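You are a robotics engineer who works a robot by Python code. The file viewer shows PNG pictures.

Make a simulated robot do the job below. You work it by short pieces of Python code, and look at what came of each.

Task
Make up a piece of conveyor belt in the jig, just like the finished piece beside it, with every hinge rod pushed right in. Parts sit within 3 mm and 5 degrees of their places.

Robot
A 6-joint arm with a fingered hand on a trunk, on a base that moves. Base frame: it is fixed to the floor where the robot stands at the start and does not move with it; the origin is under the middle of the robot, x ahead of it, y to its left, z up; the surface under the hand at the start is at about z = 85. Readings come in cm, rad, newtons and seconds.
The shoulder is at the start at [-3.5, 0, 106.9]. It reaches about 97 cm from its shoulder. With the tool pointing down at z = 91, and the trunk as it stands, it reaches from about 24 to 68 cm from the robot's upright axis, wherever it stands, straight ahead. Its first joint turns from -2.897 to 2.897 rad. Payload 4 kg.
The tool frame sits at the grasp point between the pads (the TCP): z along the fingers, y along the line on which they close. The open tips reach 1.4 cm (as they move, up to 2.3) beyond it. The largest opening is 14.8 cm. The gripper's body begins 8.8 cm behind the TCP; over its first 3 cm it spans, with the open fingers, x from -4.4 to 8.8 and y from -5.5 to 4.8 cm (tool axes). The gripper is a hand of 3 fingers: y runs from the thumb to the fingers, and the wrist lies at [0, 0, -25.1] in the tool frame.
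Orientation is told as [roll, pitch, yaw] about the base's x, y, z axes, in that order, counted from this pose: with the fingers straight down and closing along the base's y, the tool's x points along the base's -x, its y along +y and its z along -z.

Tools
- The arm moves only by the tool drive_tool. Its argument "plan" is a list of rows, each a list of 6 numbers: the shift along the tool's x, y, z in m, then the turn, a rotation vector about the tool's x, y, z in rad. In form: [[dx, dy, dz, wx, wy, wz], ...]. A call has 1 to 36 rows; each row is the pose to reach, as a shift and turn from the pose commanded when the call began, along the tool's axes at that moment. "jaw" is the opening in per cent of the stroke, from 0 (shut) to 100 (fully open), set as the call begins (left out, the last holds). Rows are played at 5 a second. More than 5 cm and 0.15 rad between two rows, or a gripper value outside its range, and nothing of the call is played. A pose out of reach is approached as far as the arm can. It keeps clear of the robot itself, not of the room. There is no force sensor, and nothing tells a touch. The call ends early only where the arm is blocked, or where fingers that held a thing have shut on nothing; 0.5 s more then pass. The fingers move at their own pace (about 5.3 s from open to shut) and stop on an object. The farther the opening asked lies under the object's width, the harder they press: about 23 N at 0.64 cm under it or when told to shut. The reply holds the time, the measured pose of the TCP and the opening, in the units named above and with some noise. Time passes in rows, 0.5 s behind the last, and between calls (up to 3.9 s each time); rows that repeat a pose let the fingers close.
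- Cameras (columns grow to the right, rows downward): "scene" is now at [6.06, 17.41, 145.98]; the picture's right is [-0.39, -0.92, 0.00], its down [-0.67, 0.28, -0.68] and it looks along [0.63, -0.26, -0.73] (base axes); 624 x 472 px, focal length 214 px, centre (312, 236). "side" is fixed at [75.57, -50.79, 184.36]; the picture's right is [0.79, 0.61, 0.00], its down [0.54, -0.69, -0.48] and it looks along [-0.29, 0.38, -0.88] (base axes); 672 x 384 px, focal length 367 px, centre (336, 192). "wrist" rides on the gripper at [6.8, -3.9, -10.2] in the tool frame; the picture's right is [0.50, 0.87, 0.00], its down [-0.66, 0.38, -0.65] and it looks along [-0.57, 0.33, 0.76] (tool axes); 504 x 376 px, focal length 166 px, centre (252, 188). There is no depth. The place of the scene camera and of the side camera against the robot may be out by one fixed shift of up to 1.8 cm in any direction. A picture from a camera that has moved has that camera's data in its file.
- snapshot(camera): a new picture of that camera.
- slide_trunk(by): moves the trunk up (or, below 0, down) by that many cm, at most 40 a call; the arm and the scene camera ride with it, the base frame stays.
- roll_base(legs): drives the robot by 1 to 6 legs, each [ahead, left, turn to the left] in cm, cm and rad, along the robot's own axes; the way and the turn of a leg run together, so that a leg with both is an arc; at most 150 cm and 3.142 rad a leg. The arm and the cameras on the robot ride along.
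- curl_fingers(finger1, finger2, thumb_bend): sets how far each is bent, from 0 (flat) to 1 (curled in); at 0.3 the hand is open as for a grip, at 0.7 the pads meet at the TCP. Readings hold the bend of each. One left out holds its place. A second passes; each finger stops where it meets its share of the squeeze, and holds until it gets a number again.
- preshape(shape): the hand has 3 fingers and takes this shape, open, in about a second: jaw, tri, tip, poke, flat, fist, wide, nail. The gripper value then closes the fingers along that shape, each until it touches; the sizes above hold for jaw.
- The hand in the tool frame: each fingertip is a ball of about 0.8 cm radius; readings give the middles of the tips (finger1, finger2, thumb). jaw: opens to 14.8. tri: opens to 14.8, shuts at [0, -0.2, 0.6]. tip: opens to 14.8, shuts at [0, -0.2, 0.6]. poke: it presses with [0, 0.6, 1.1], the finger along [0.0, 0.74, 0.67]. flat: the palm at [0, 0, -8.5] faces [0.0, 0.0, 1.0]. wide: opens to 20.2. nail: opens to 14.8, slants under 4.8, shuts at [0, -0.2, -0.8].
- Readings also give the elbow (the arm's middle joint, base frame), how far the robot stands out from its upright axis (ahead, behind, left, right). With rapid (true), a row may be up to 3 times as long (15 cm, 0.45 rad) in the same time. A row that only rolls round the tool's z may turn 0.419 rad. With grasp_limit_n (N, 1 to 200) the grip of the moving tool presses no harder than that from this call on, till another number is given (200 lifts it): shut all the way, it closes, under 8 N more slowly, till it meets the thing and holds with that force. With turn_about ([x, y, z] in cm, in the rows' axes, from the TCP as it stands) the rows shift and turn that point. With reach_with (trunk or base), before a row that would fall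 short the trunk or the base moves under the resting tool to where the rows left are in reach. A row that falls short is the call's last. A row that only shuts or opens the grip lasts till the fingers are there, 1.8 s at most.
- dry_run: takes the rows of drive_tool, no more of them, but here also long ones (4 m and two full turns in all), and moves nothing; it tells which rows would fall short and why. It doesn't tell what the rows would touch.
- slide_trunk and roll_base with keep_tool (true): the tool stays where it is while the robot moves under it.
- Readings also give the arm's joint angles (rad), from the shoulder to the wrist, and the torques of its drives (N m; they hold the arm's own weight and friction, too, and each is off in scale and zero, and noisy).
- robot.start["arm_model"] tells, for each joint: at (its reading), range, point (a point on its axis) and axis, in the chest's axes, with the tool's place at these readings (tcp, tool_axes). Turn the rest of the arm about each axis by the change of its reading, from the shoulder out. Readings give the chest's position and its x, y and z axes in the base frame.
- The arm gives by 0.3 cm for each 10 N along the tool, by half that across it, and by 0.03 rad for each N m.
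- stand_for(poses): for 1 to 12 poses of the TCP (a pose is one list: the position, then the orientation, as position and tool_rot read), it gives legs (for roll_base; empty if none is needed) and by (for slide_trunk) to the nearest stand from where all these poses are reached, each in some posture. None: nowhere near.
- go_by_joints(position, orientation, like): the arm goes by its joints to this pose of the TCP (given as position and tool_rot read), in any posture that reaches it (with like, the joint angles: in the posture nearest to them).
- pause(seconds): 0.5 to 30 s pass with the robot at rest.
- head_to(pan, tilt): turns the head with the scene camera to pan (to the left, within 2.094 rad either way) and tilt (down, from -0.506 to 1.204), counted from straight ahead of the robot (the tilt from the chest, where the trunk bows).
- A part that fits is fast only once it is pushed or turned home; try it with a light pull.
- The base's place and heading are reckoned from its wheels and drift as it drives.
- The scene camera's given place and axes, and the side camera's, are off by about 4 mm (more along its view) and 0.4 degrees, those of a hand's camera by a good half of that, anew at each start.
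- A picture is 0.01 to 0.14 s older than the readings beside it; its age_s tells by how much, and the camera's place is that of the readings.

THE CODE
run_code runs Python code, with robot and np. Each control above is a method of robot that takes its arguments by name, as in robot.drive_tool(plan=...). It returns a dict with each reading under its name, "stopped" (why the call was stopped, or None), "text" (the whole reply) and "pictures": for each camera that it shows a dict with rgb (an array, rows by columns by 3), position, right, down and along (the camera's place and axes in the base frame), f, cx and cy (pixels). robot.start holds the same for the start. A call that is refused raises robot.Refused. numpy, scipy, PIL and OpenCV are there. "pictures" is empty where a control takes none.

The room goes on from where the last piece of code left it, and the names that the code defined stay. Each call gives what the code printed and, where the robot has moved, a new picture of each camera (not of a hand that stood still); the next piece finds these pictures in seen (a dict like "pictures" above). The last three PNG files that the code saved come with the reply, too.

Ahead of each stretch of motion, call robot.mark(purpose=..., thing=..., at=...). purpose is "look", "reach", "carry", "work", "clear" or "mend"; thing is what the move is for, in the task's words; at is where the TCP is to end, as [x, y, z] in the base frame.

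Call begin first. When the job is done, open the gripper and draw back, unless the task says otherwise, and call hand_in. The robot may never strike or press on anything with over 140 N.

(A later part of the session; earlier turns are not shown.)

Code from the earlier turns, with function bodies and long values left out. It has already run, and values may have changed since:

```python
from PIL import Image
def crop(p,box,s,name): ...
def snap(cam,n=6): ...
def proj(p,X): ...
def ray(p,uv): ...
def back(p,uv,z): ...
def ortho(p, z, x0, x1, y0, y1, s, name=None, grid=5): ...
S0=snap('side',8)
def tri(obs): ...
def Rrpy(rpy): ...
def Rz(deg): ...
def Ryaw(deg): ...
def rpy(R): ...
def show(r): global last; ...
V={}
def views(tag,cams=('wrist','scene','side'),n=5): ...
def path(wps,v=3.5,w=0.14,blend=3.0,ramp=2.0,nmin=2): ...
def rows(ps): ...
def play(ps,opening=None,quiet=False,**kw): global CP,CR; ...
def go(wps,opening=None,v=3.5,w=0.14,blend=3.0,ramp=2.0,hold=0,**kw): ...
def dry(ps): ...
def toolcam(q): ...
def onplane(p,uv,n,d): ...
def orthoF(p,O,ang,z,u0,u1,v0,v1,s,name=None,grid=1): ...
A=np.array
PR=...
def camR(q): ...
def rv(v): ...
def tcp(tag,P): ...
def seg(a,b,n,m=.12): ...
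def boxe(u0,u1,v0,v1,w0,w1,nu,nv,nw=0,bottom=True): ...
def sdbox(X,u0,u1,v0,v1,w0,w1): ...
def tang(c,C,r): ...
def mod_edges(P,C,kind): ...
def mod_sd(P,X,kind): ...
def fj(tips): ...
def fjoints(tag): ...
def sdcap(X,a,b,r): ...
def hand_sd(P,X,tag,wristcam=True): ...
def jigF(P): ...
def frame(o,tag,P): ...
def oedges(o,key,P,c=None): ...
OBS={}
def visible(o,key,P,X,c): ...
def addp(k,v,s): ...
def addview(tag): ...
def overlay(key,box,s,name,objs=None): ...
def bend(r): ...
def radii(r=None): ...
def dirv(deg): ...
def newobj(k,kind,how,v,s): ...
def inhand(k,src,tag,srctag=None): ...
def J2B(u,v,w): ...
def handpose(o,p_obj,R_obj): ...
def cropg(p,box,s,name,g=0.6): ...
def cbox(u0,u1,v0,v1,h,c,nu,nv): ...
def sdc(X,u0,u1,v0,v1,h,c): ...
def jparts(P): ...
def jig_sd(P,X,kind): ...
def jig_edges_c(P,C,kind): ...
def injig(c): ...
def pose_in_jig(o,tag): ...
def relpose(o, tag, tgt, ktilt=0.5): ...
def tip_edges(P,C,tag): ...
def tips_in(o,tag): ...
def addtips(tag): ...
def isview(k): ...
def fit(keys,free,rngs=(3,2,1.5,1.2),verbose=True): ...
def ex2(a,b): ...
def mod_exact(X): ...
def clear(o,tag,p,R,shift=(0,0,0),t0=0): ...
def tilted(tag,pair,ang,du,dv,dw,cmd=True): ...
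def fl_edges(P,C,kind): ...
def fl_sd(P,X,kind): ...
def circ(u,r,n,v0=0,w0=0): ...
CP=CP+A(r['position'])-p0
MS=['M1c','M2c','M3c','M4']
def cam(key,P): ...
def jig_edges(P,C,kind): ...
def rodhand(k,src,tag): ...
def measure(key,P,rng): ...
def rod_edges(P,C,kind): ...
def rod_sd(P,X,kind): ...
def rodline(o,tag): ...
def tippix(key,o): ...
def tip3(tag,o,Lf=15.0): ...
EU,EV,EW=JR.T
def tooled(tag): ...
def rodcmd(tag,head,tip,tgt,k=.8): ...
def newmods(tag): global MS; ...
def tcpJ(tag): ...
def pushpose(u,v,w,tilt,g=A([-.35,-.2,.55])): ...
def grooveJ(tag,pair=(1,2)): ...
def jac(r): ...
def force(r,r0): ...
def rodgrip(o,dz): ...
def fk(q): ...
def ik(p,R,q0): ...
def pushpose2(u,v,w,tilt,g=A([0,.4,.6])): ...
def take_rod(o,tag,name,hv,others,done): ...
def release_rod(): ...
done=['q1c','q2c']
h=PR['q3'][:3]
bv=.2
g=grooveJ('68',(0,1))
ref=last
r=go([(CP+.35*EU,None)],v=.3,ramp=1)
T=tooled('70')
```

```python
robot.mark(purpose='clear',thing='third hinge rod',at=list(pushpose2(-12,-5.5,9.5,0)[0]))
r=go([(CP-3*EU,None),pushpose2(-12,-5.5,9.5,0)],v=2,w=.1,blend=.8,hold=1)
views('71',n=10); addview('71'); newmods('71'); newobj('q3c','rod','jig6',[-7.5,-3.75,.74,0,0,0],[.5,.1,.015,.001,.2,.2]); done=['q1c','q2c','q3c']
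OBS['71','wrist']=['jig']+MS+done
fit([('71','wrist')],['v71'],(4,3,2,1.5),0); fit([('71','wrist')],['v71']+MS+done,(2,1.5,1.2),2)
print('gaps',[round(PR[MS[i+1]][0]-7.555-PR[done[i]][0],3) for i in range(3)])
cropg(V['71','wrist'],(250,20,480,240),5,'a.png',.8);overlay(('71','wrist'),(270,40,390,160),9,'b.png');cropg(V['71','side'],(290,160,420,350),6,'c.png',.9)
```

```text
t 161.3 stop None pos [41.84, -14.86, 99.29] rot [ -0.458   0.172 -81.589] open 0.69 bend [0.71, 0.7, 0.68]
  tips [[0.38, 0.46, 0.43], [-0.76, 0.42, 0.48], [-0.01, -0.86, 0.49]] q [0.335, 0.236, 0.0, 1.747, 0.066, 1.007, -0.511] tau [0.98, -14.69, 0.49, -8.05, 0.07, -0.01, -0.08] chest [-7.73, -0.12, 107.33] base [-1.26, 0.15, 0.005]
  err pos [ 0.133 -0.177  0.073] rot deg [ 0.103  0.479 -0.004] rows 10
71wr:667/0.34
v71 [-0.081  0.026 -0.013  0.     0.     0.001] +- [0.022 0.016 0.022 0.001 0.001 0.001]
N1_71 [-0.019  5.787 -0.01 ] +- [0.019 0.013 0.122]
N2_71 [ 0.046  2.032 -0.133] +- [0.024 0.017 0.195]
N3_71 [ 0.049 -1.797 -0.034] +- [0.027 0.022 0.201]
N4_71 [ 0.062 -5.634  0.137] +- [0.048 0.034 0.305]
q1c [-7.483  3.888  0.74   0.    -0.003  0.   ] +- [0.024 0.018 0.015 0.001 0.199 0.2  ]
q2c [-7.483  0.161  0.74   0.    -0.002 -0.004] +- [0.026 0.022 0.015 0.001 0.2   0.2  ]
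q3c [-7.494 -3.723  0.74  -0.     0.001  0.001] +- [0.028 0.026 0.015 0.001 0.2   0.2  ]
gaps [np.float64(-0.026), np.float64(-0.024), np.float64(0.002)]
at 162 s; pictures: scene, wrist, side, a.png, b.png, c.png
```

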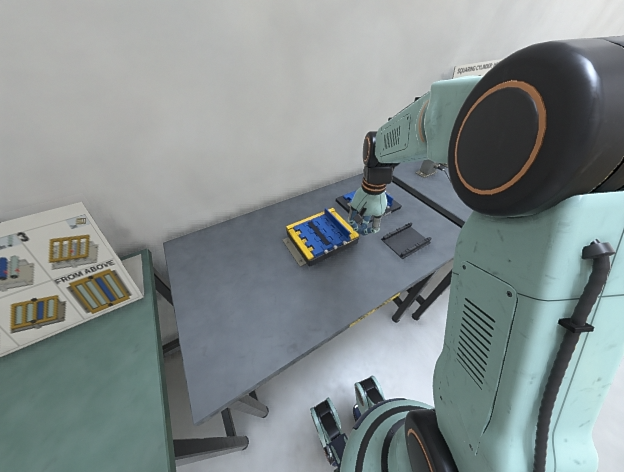

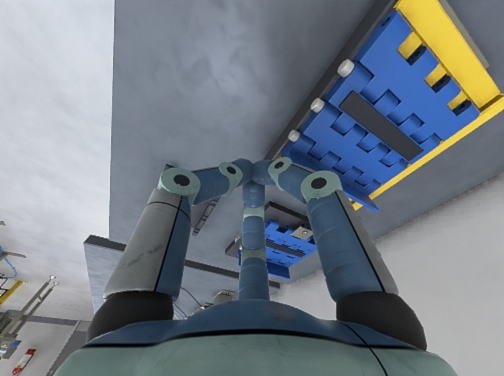

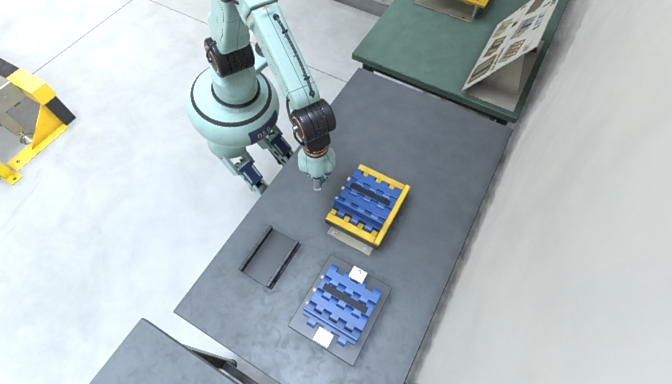

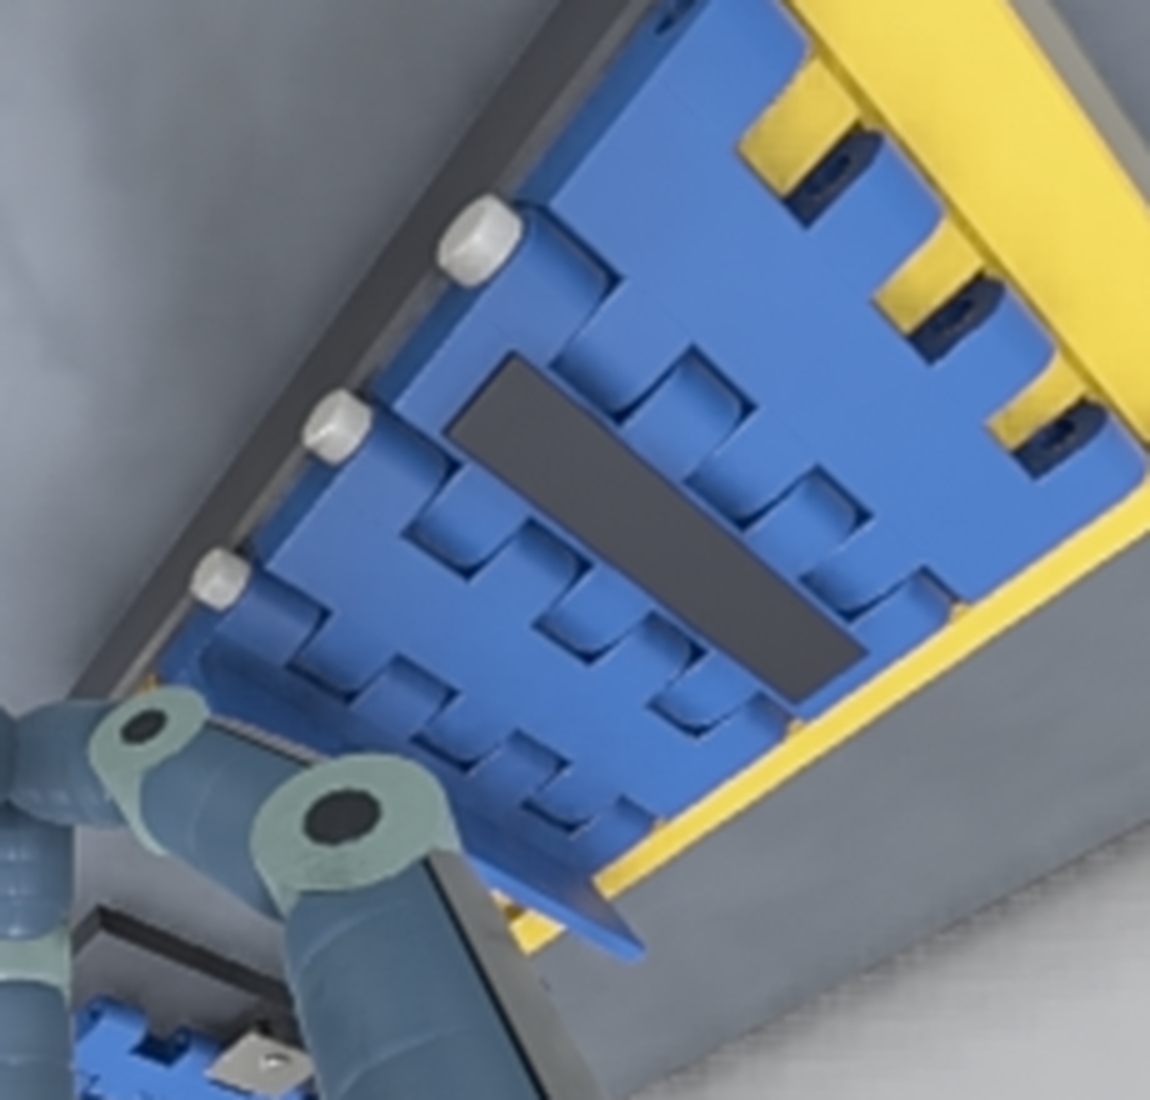

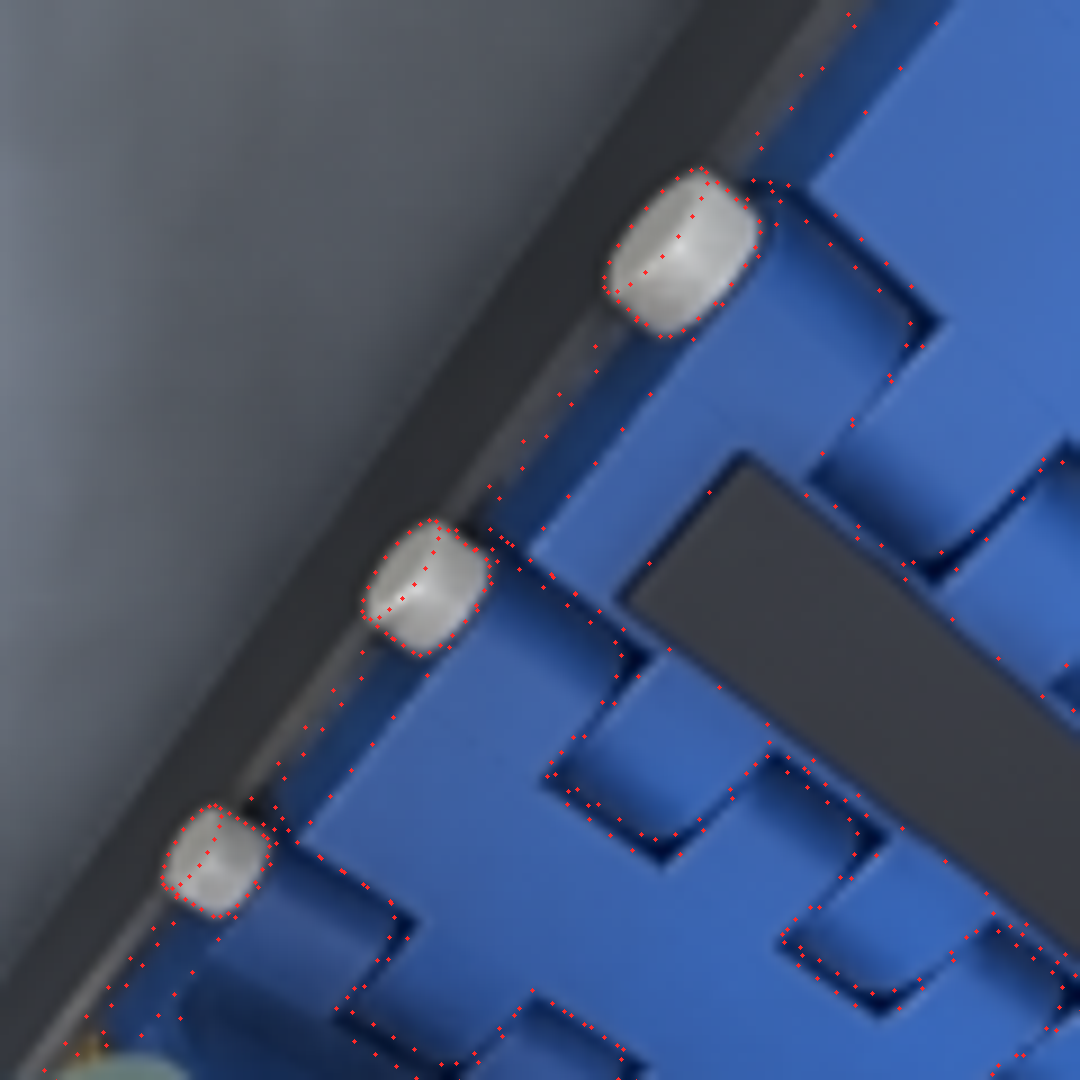

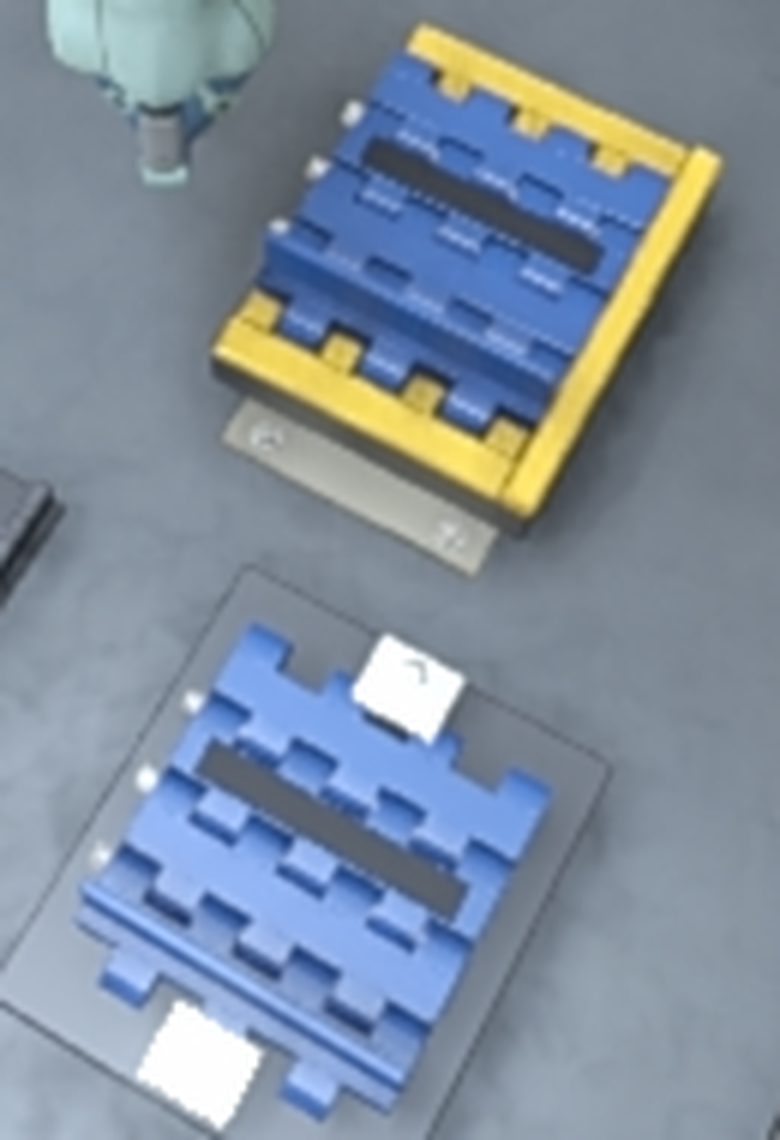

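```python
tg=CP+[-4,0,13]
robot.mark(purpose='clear',thing='finished piece of conveyor belt',at=list(tg))
r=go([(tg,None)],v=.62,ramp=2,opening=14.8)
views('72',('scene','side'),n=6)
print('change at the jig',np.abs(V['72','side']['f64']-V['71','side']['f64'])[165:250,335:410].mean())
cropg(V['72','scene'],(275,175,435,275),8,'a.png',.85)
d=np.abs(V['72','side']['f64']-S0['f64']).max(2); Image.fromarray(np.clip(d*3,0,255).astype(np.uint8)).resize((1344,768)).save('b.png')
```

```text
t 167.5 stop None pos [37.95, -14.82, 112.31] rot [ -0.344   0.172 -81.589] open 14.71 bend [0.3, 0.3, 0.29]
  tips [[7.12, 4.11, 0.59], [-6.94, 4.14, 0.64], [0.02, -8.24, 0.54]] q [0.384, 0.035, 0.0, 1.644, 0.066, 1.311, -0.541] tau [0.92, -12.29, 0.48, -8.6, -0.01, 0.06, -0.05] chest [-7.75, -0.11, 107.33] base [-1.26, 0.15, 0.005]
  err pos [ 0.243 -0.137  0.093] rot deg [ 0.12   0.365 -0.004] rows 24
change at the jig 2.09520697167756
at 168 s; pictures: scene, wrist, side, a.png, b.png
```

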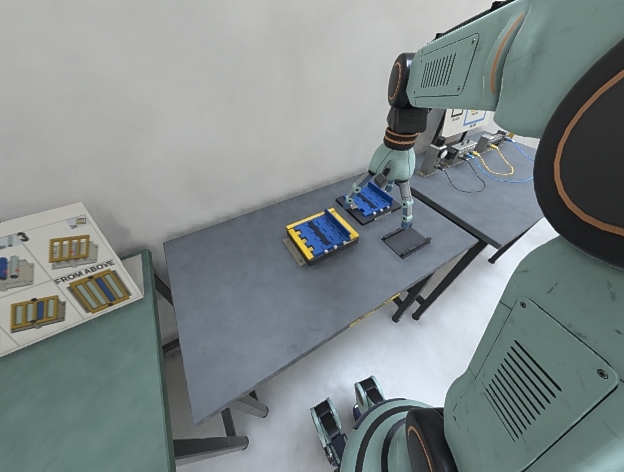

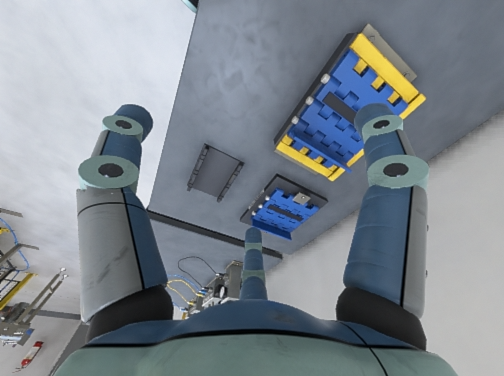

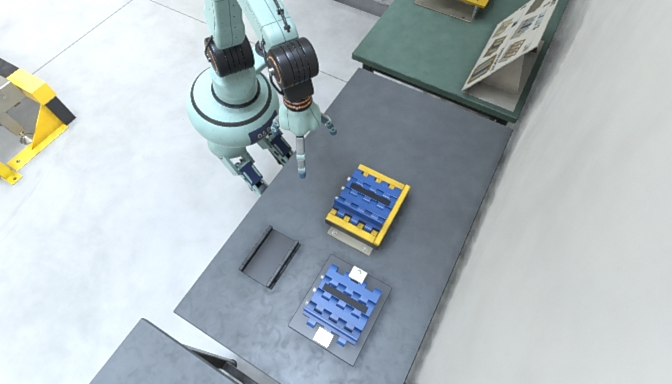

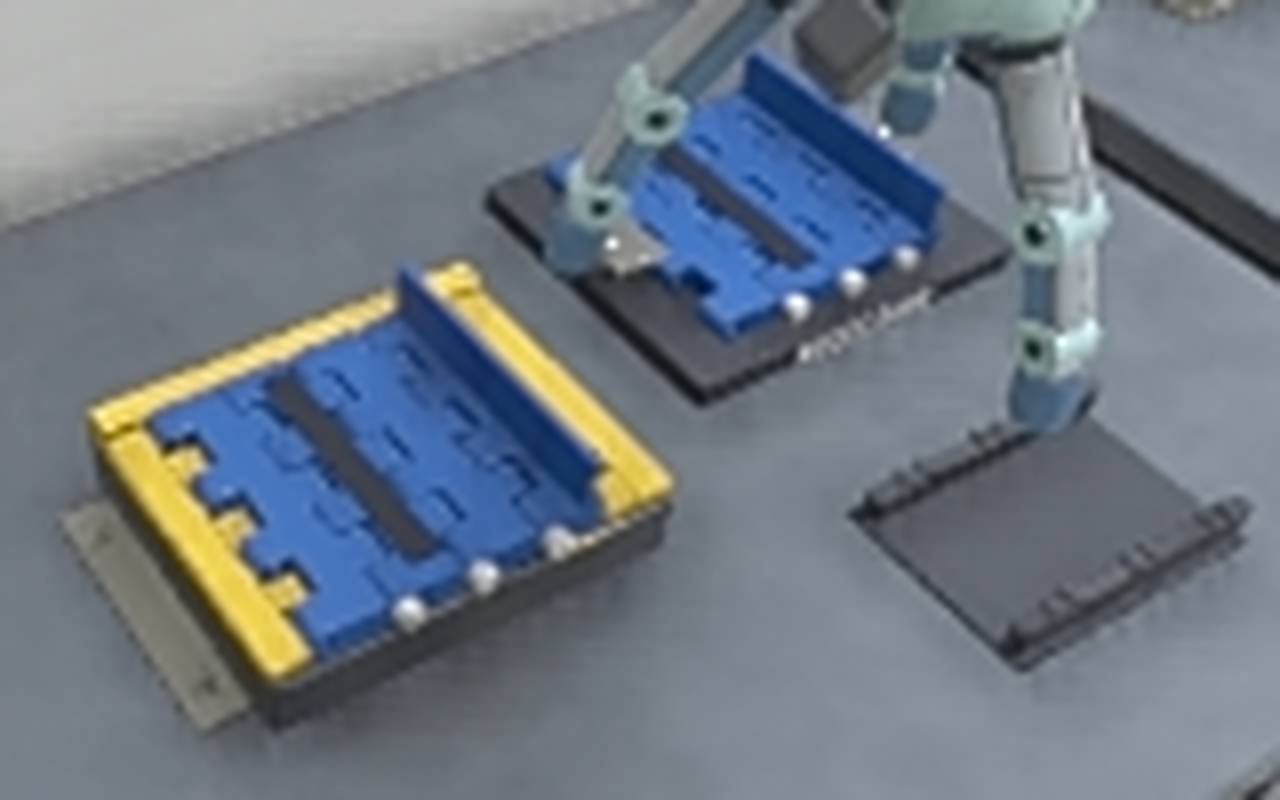

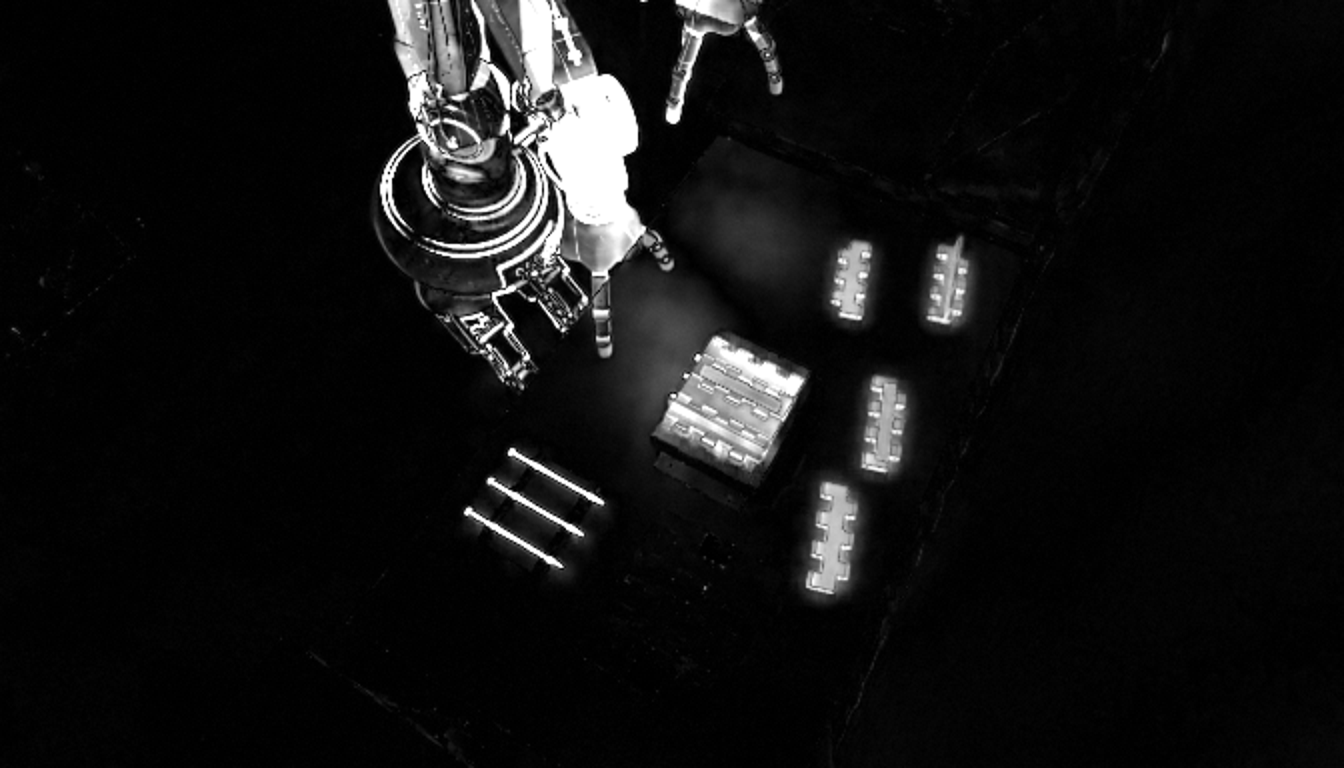

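Request:
hand_in()

```text
Handed in.
```

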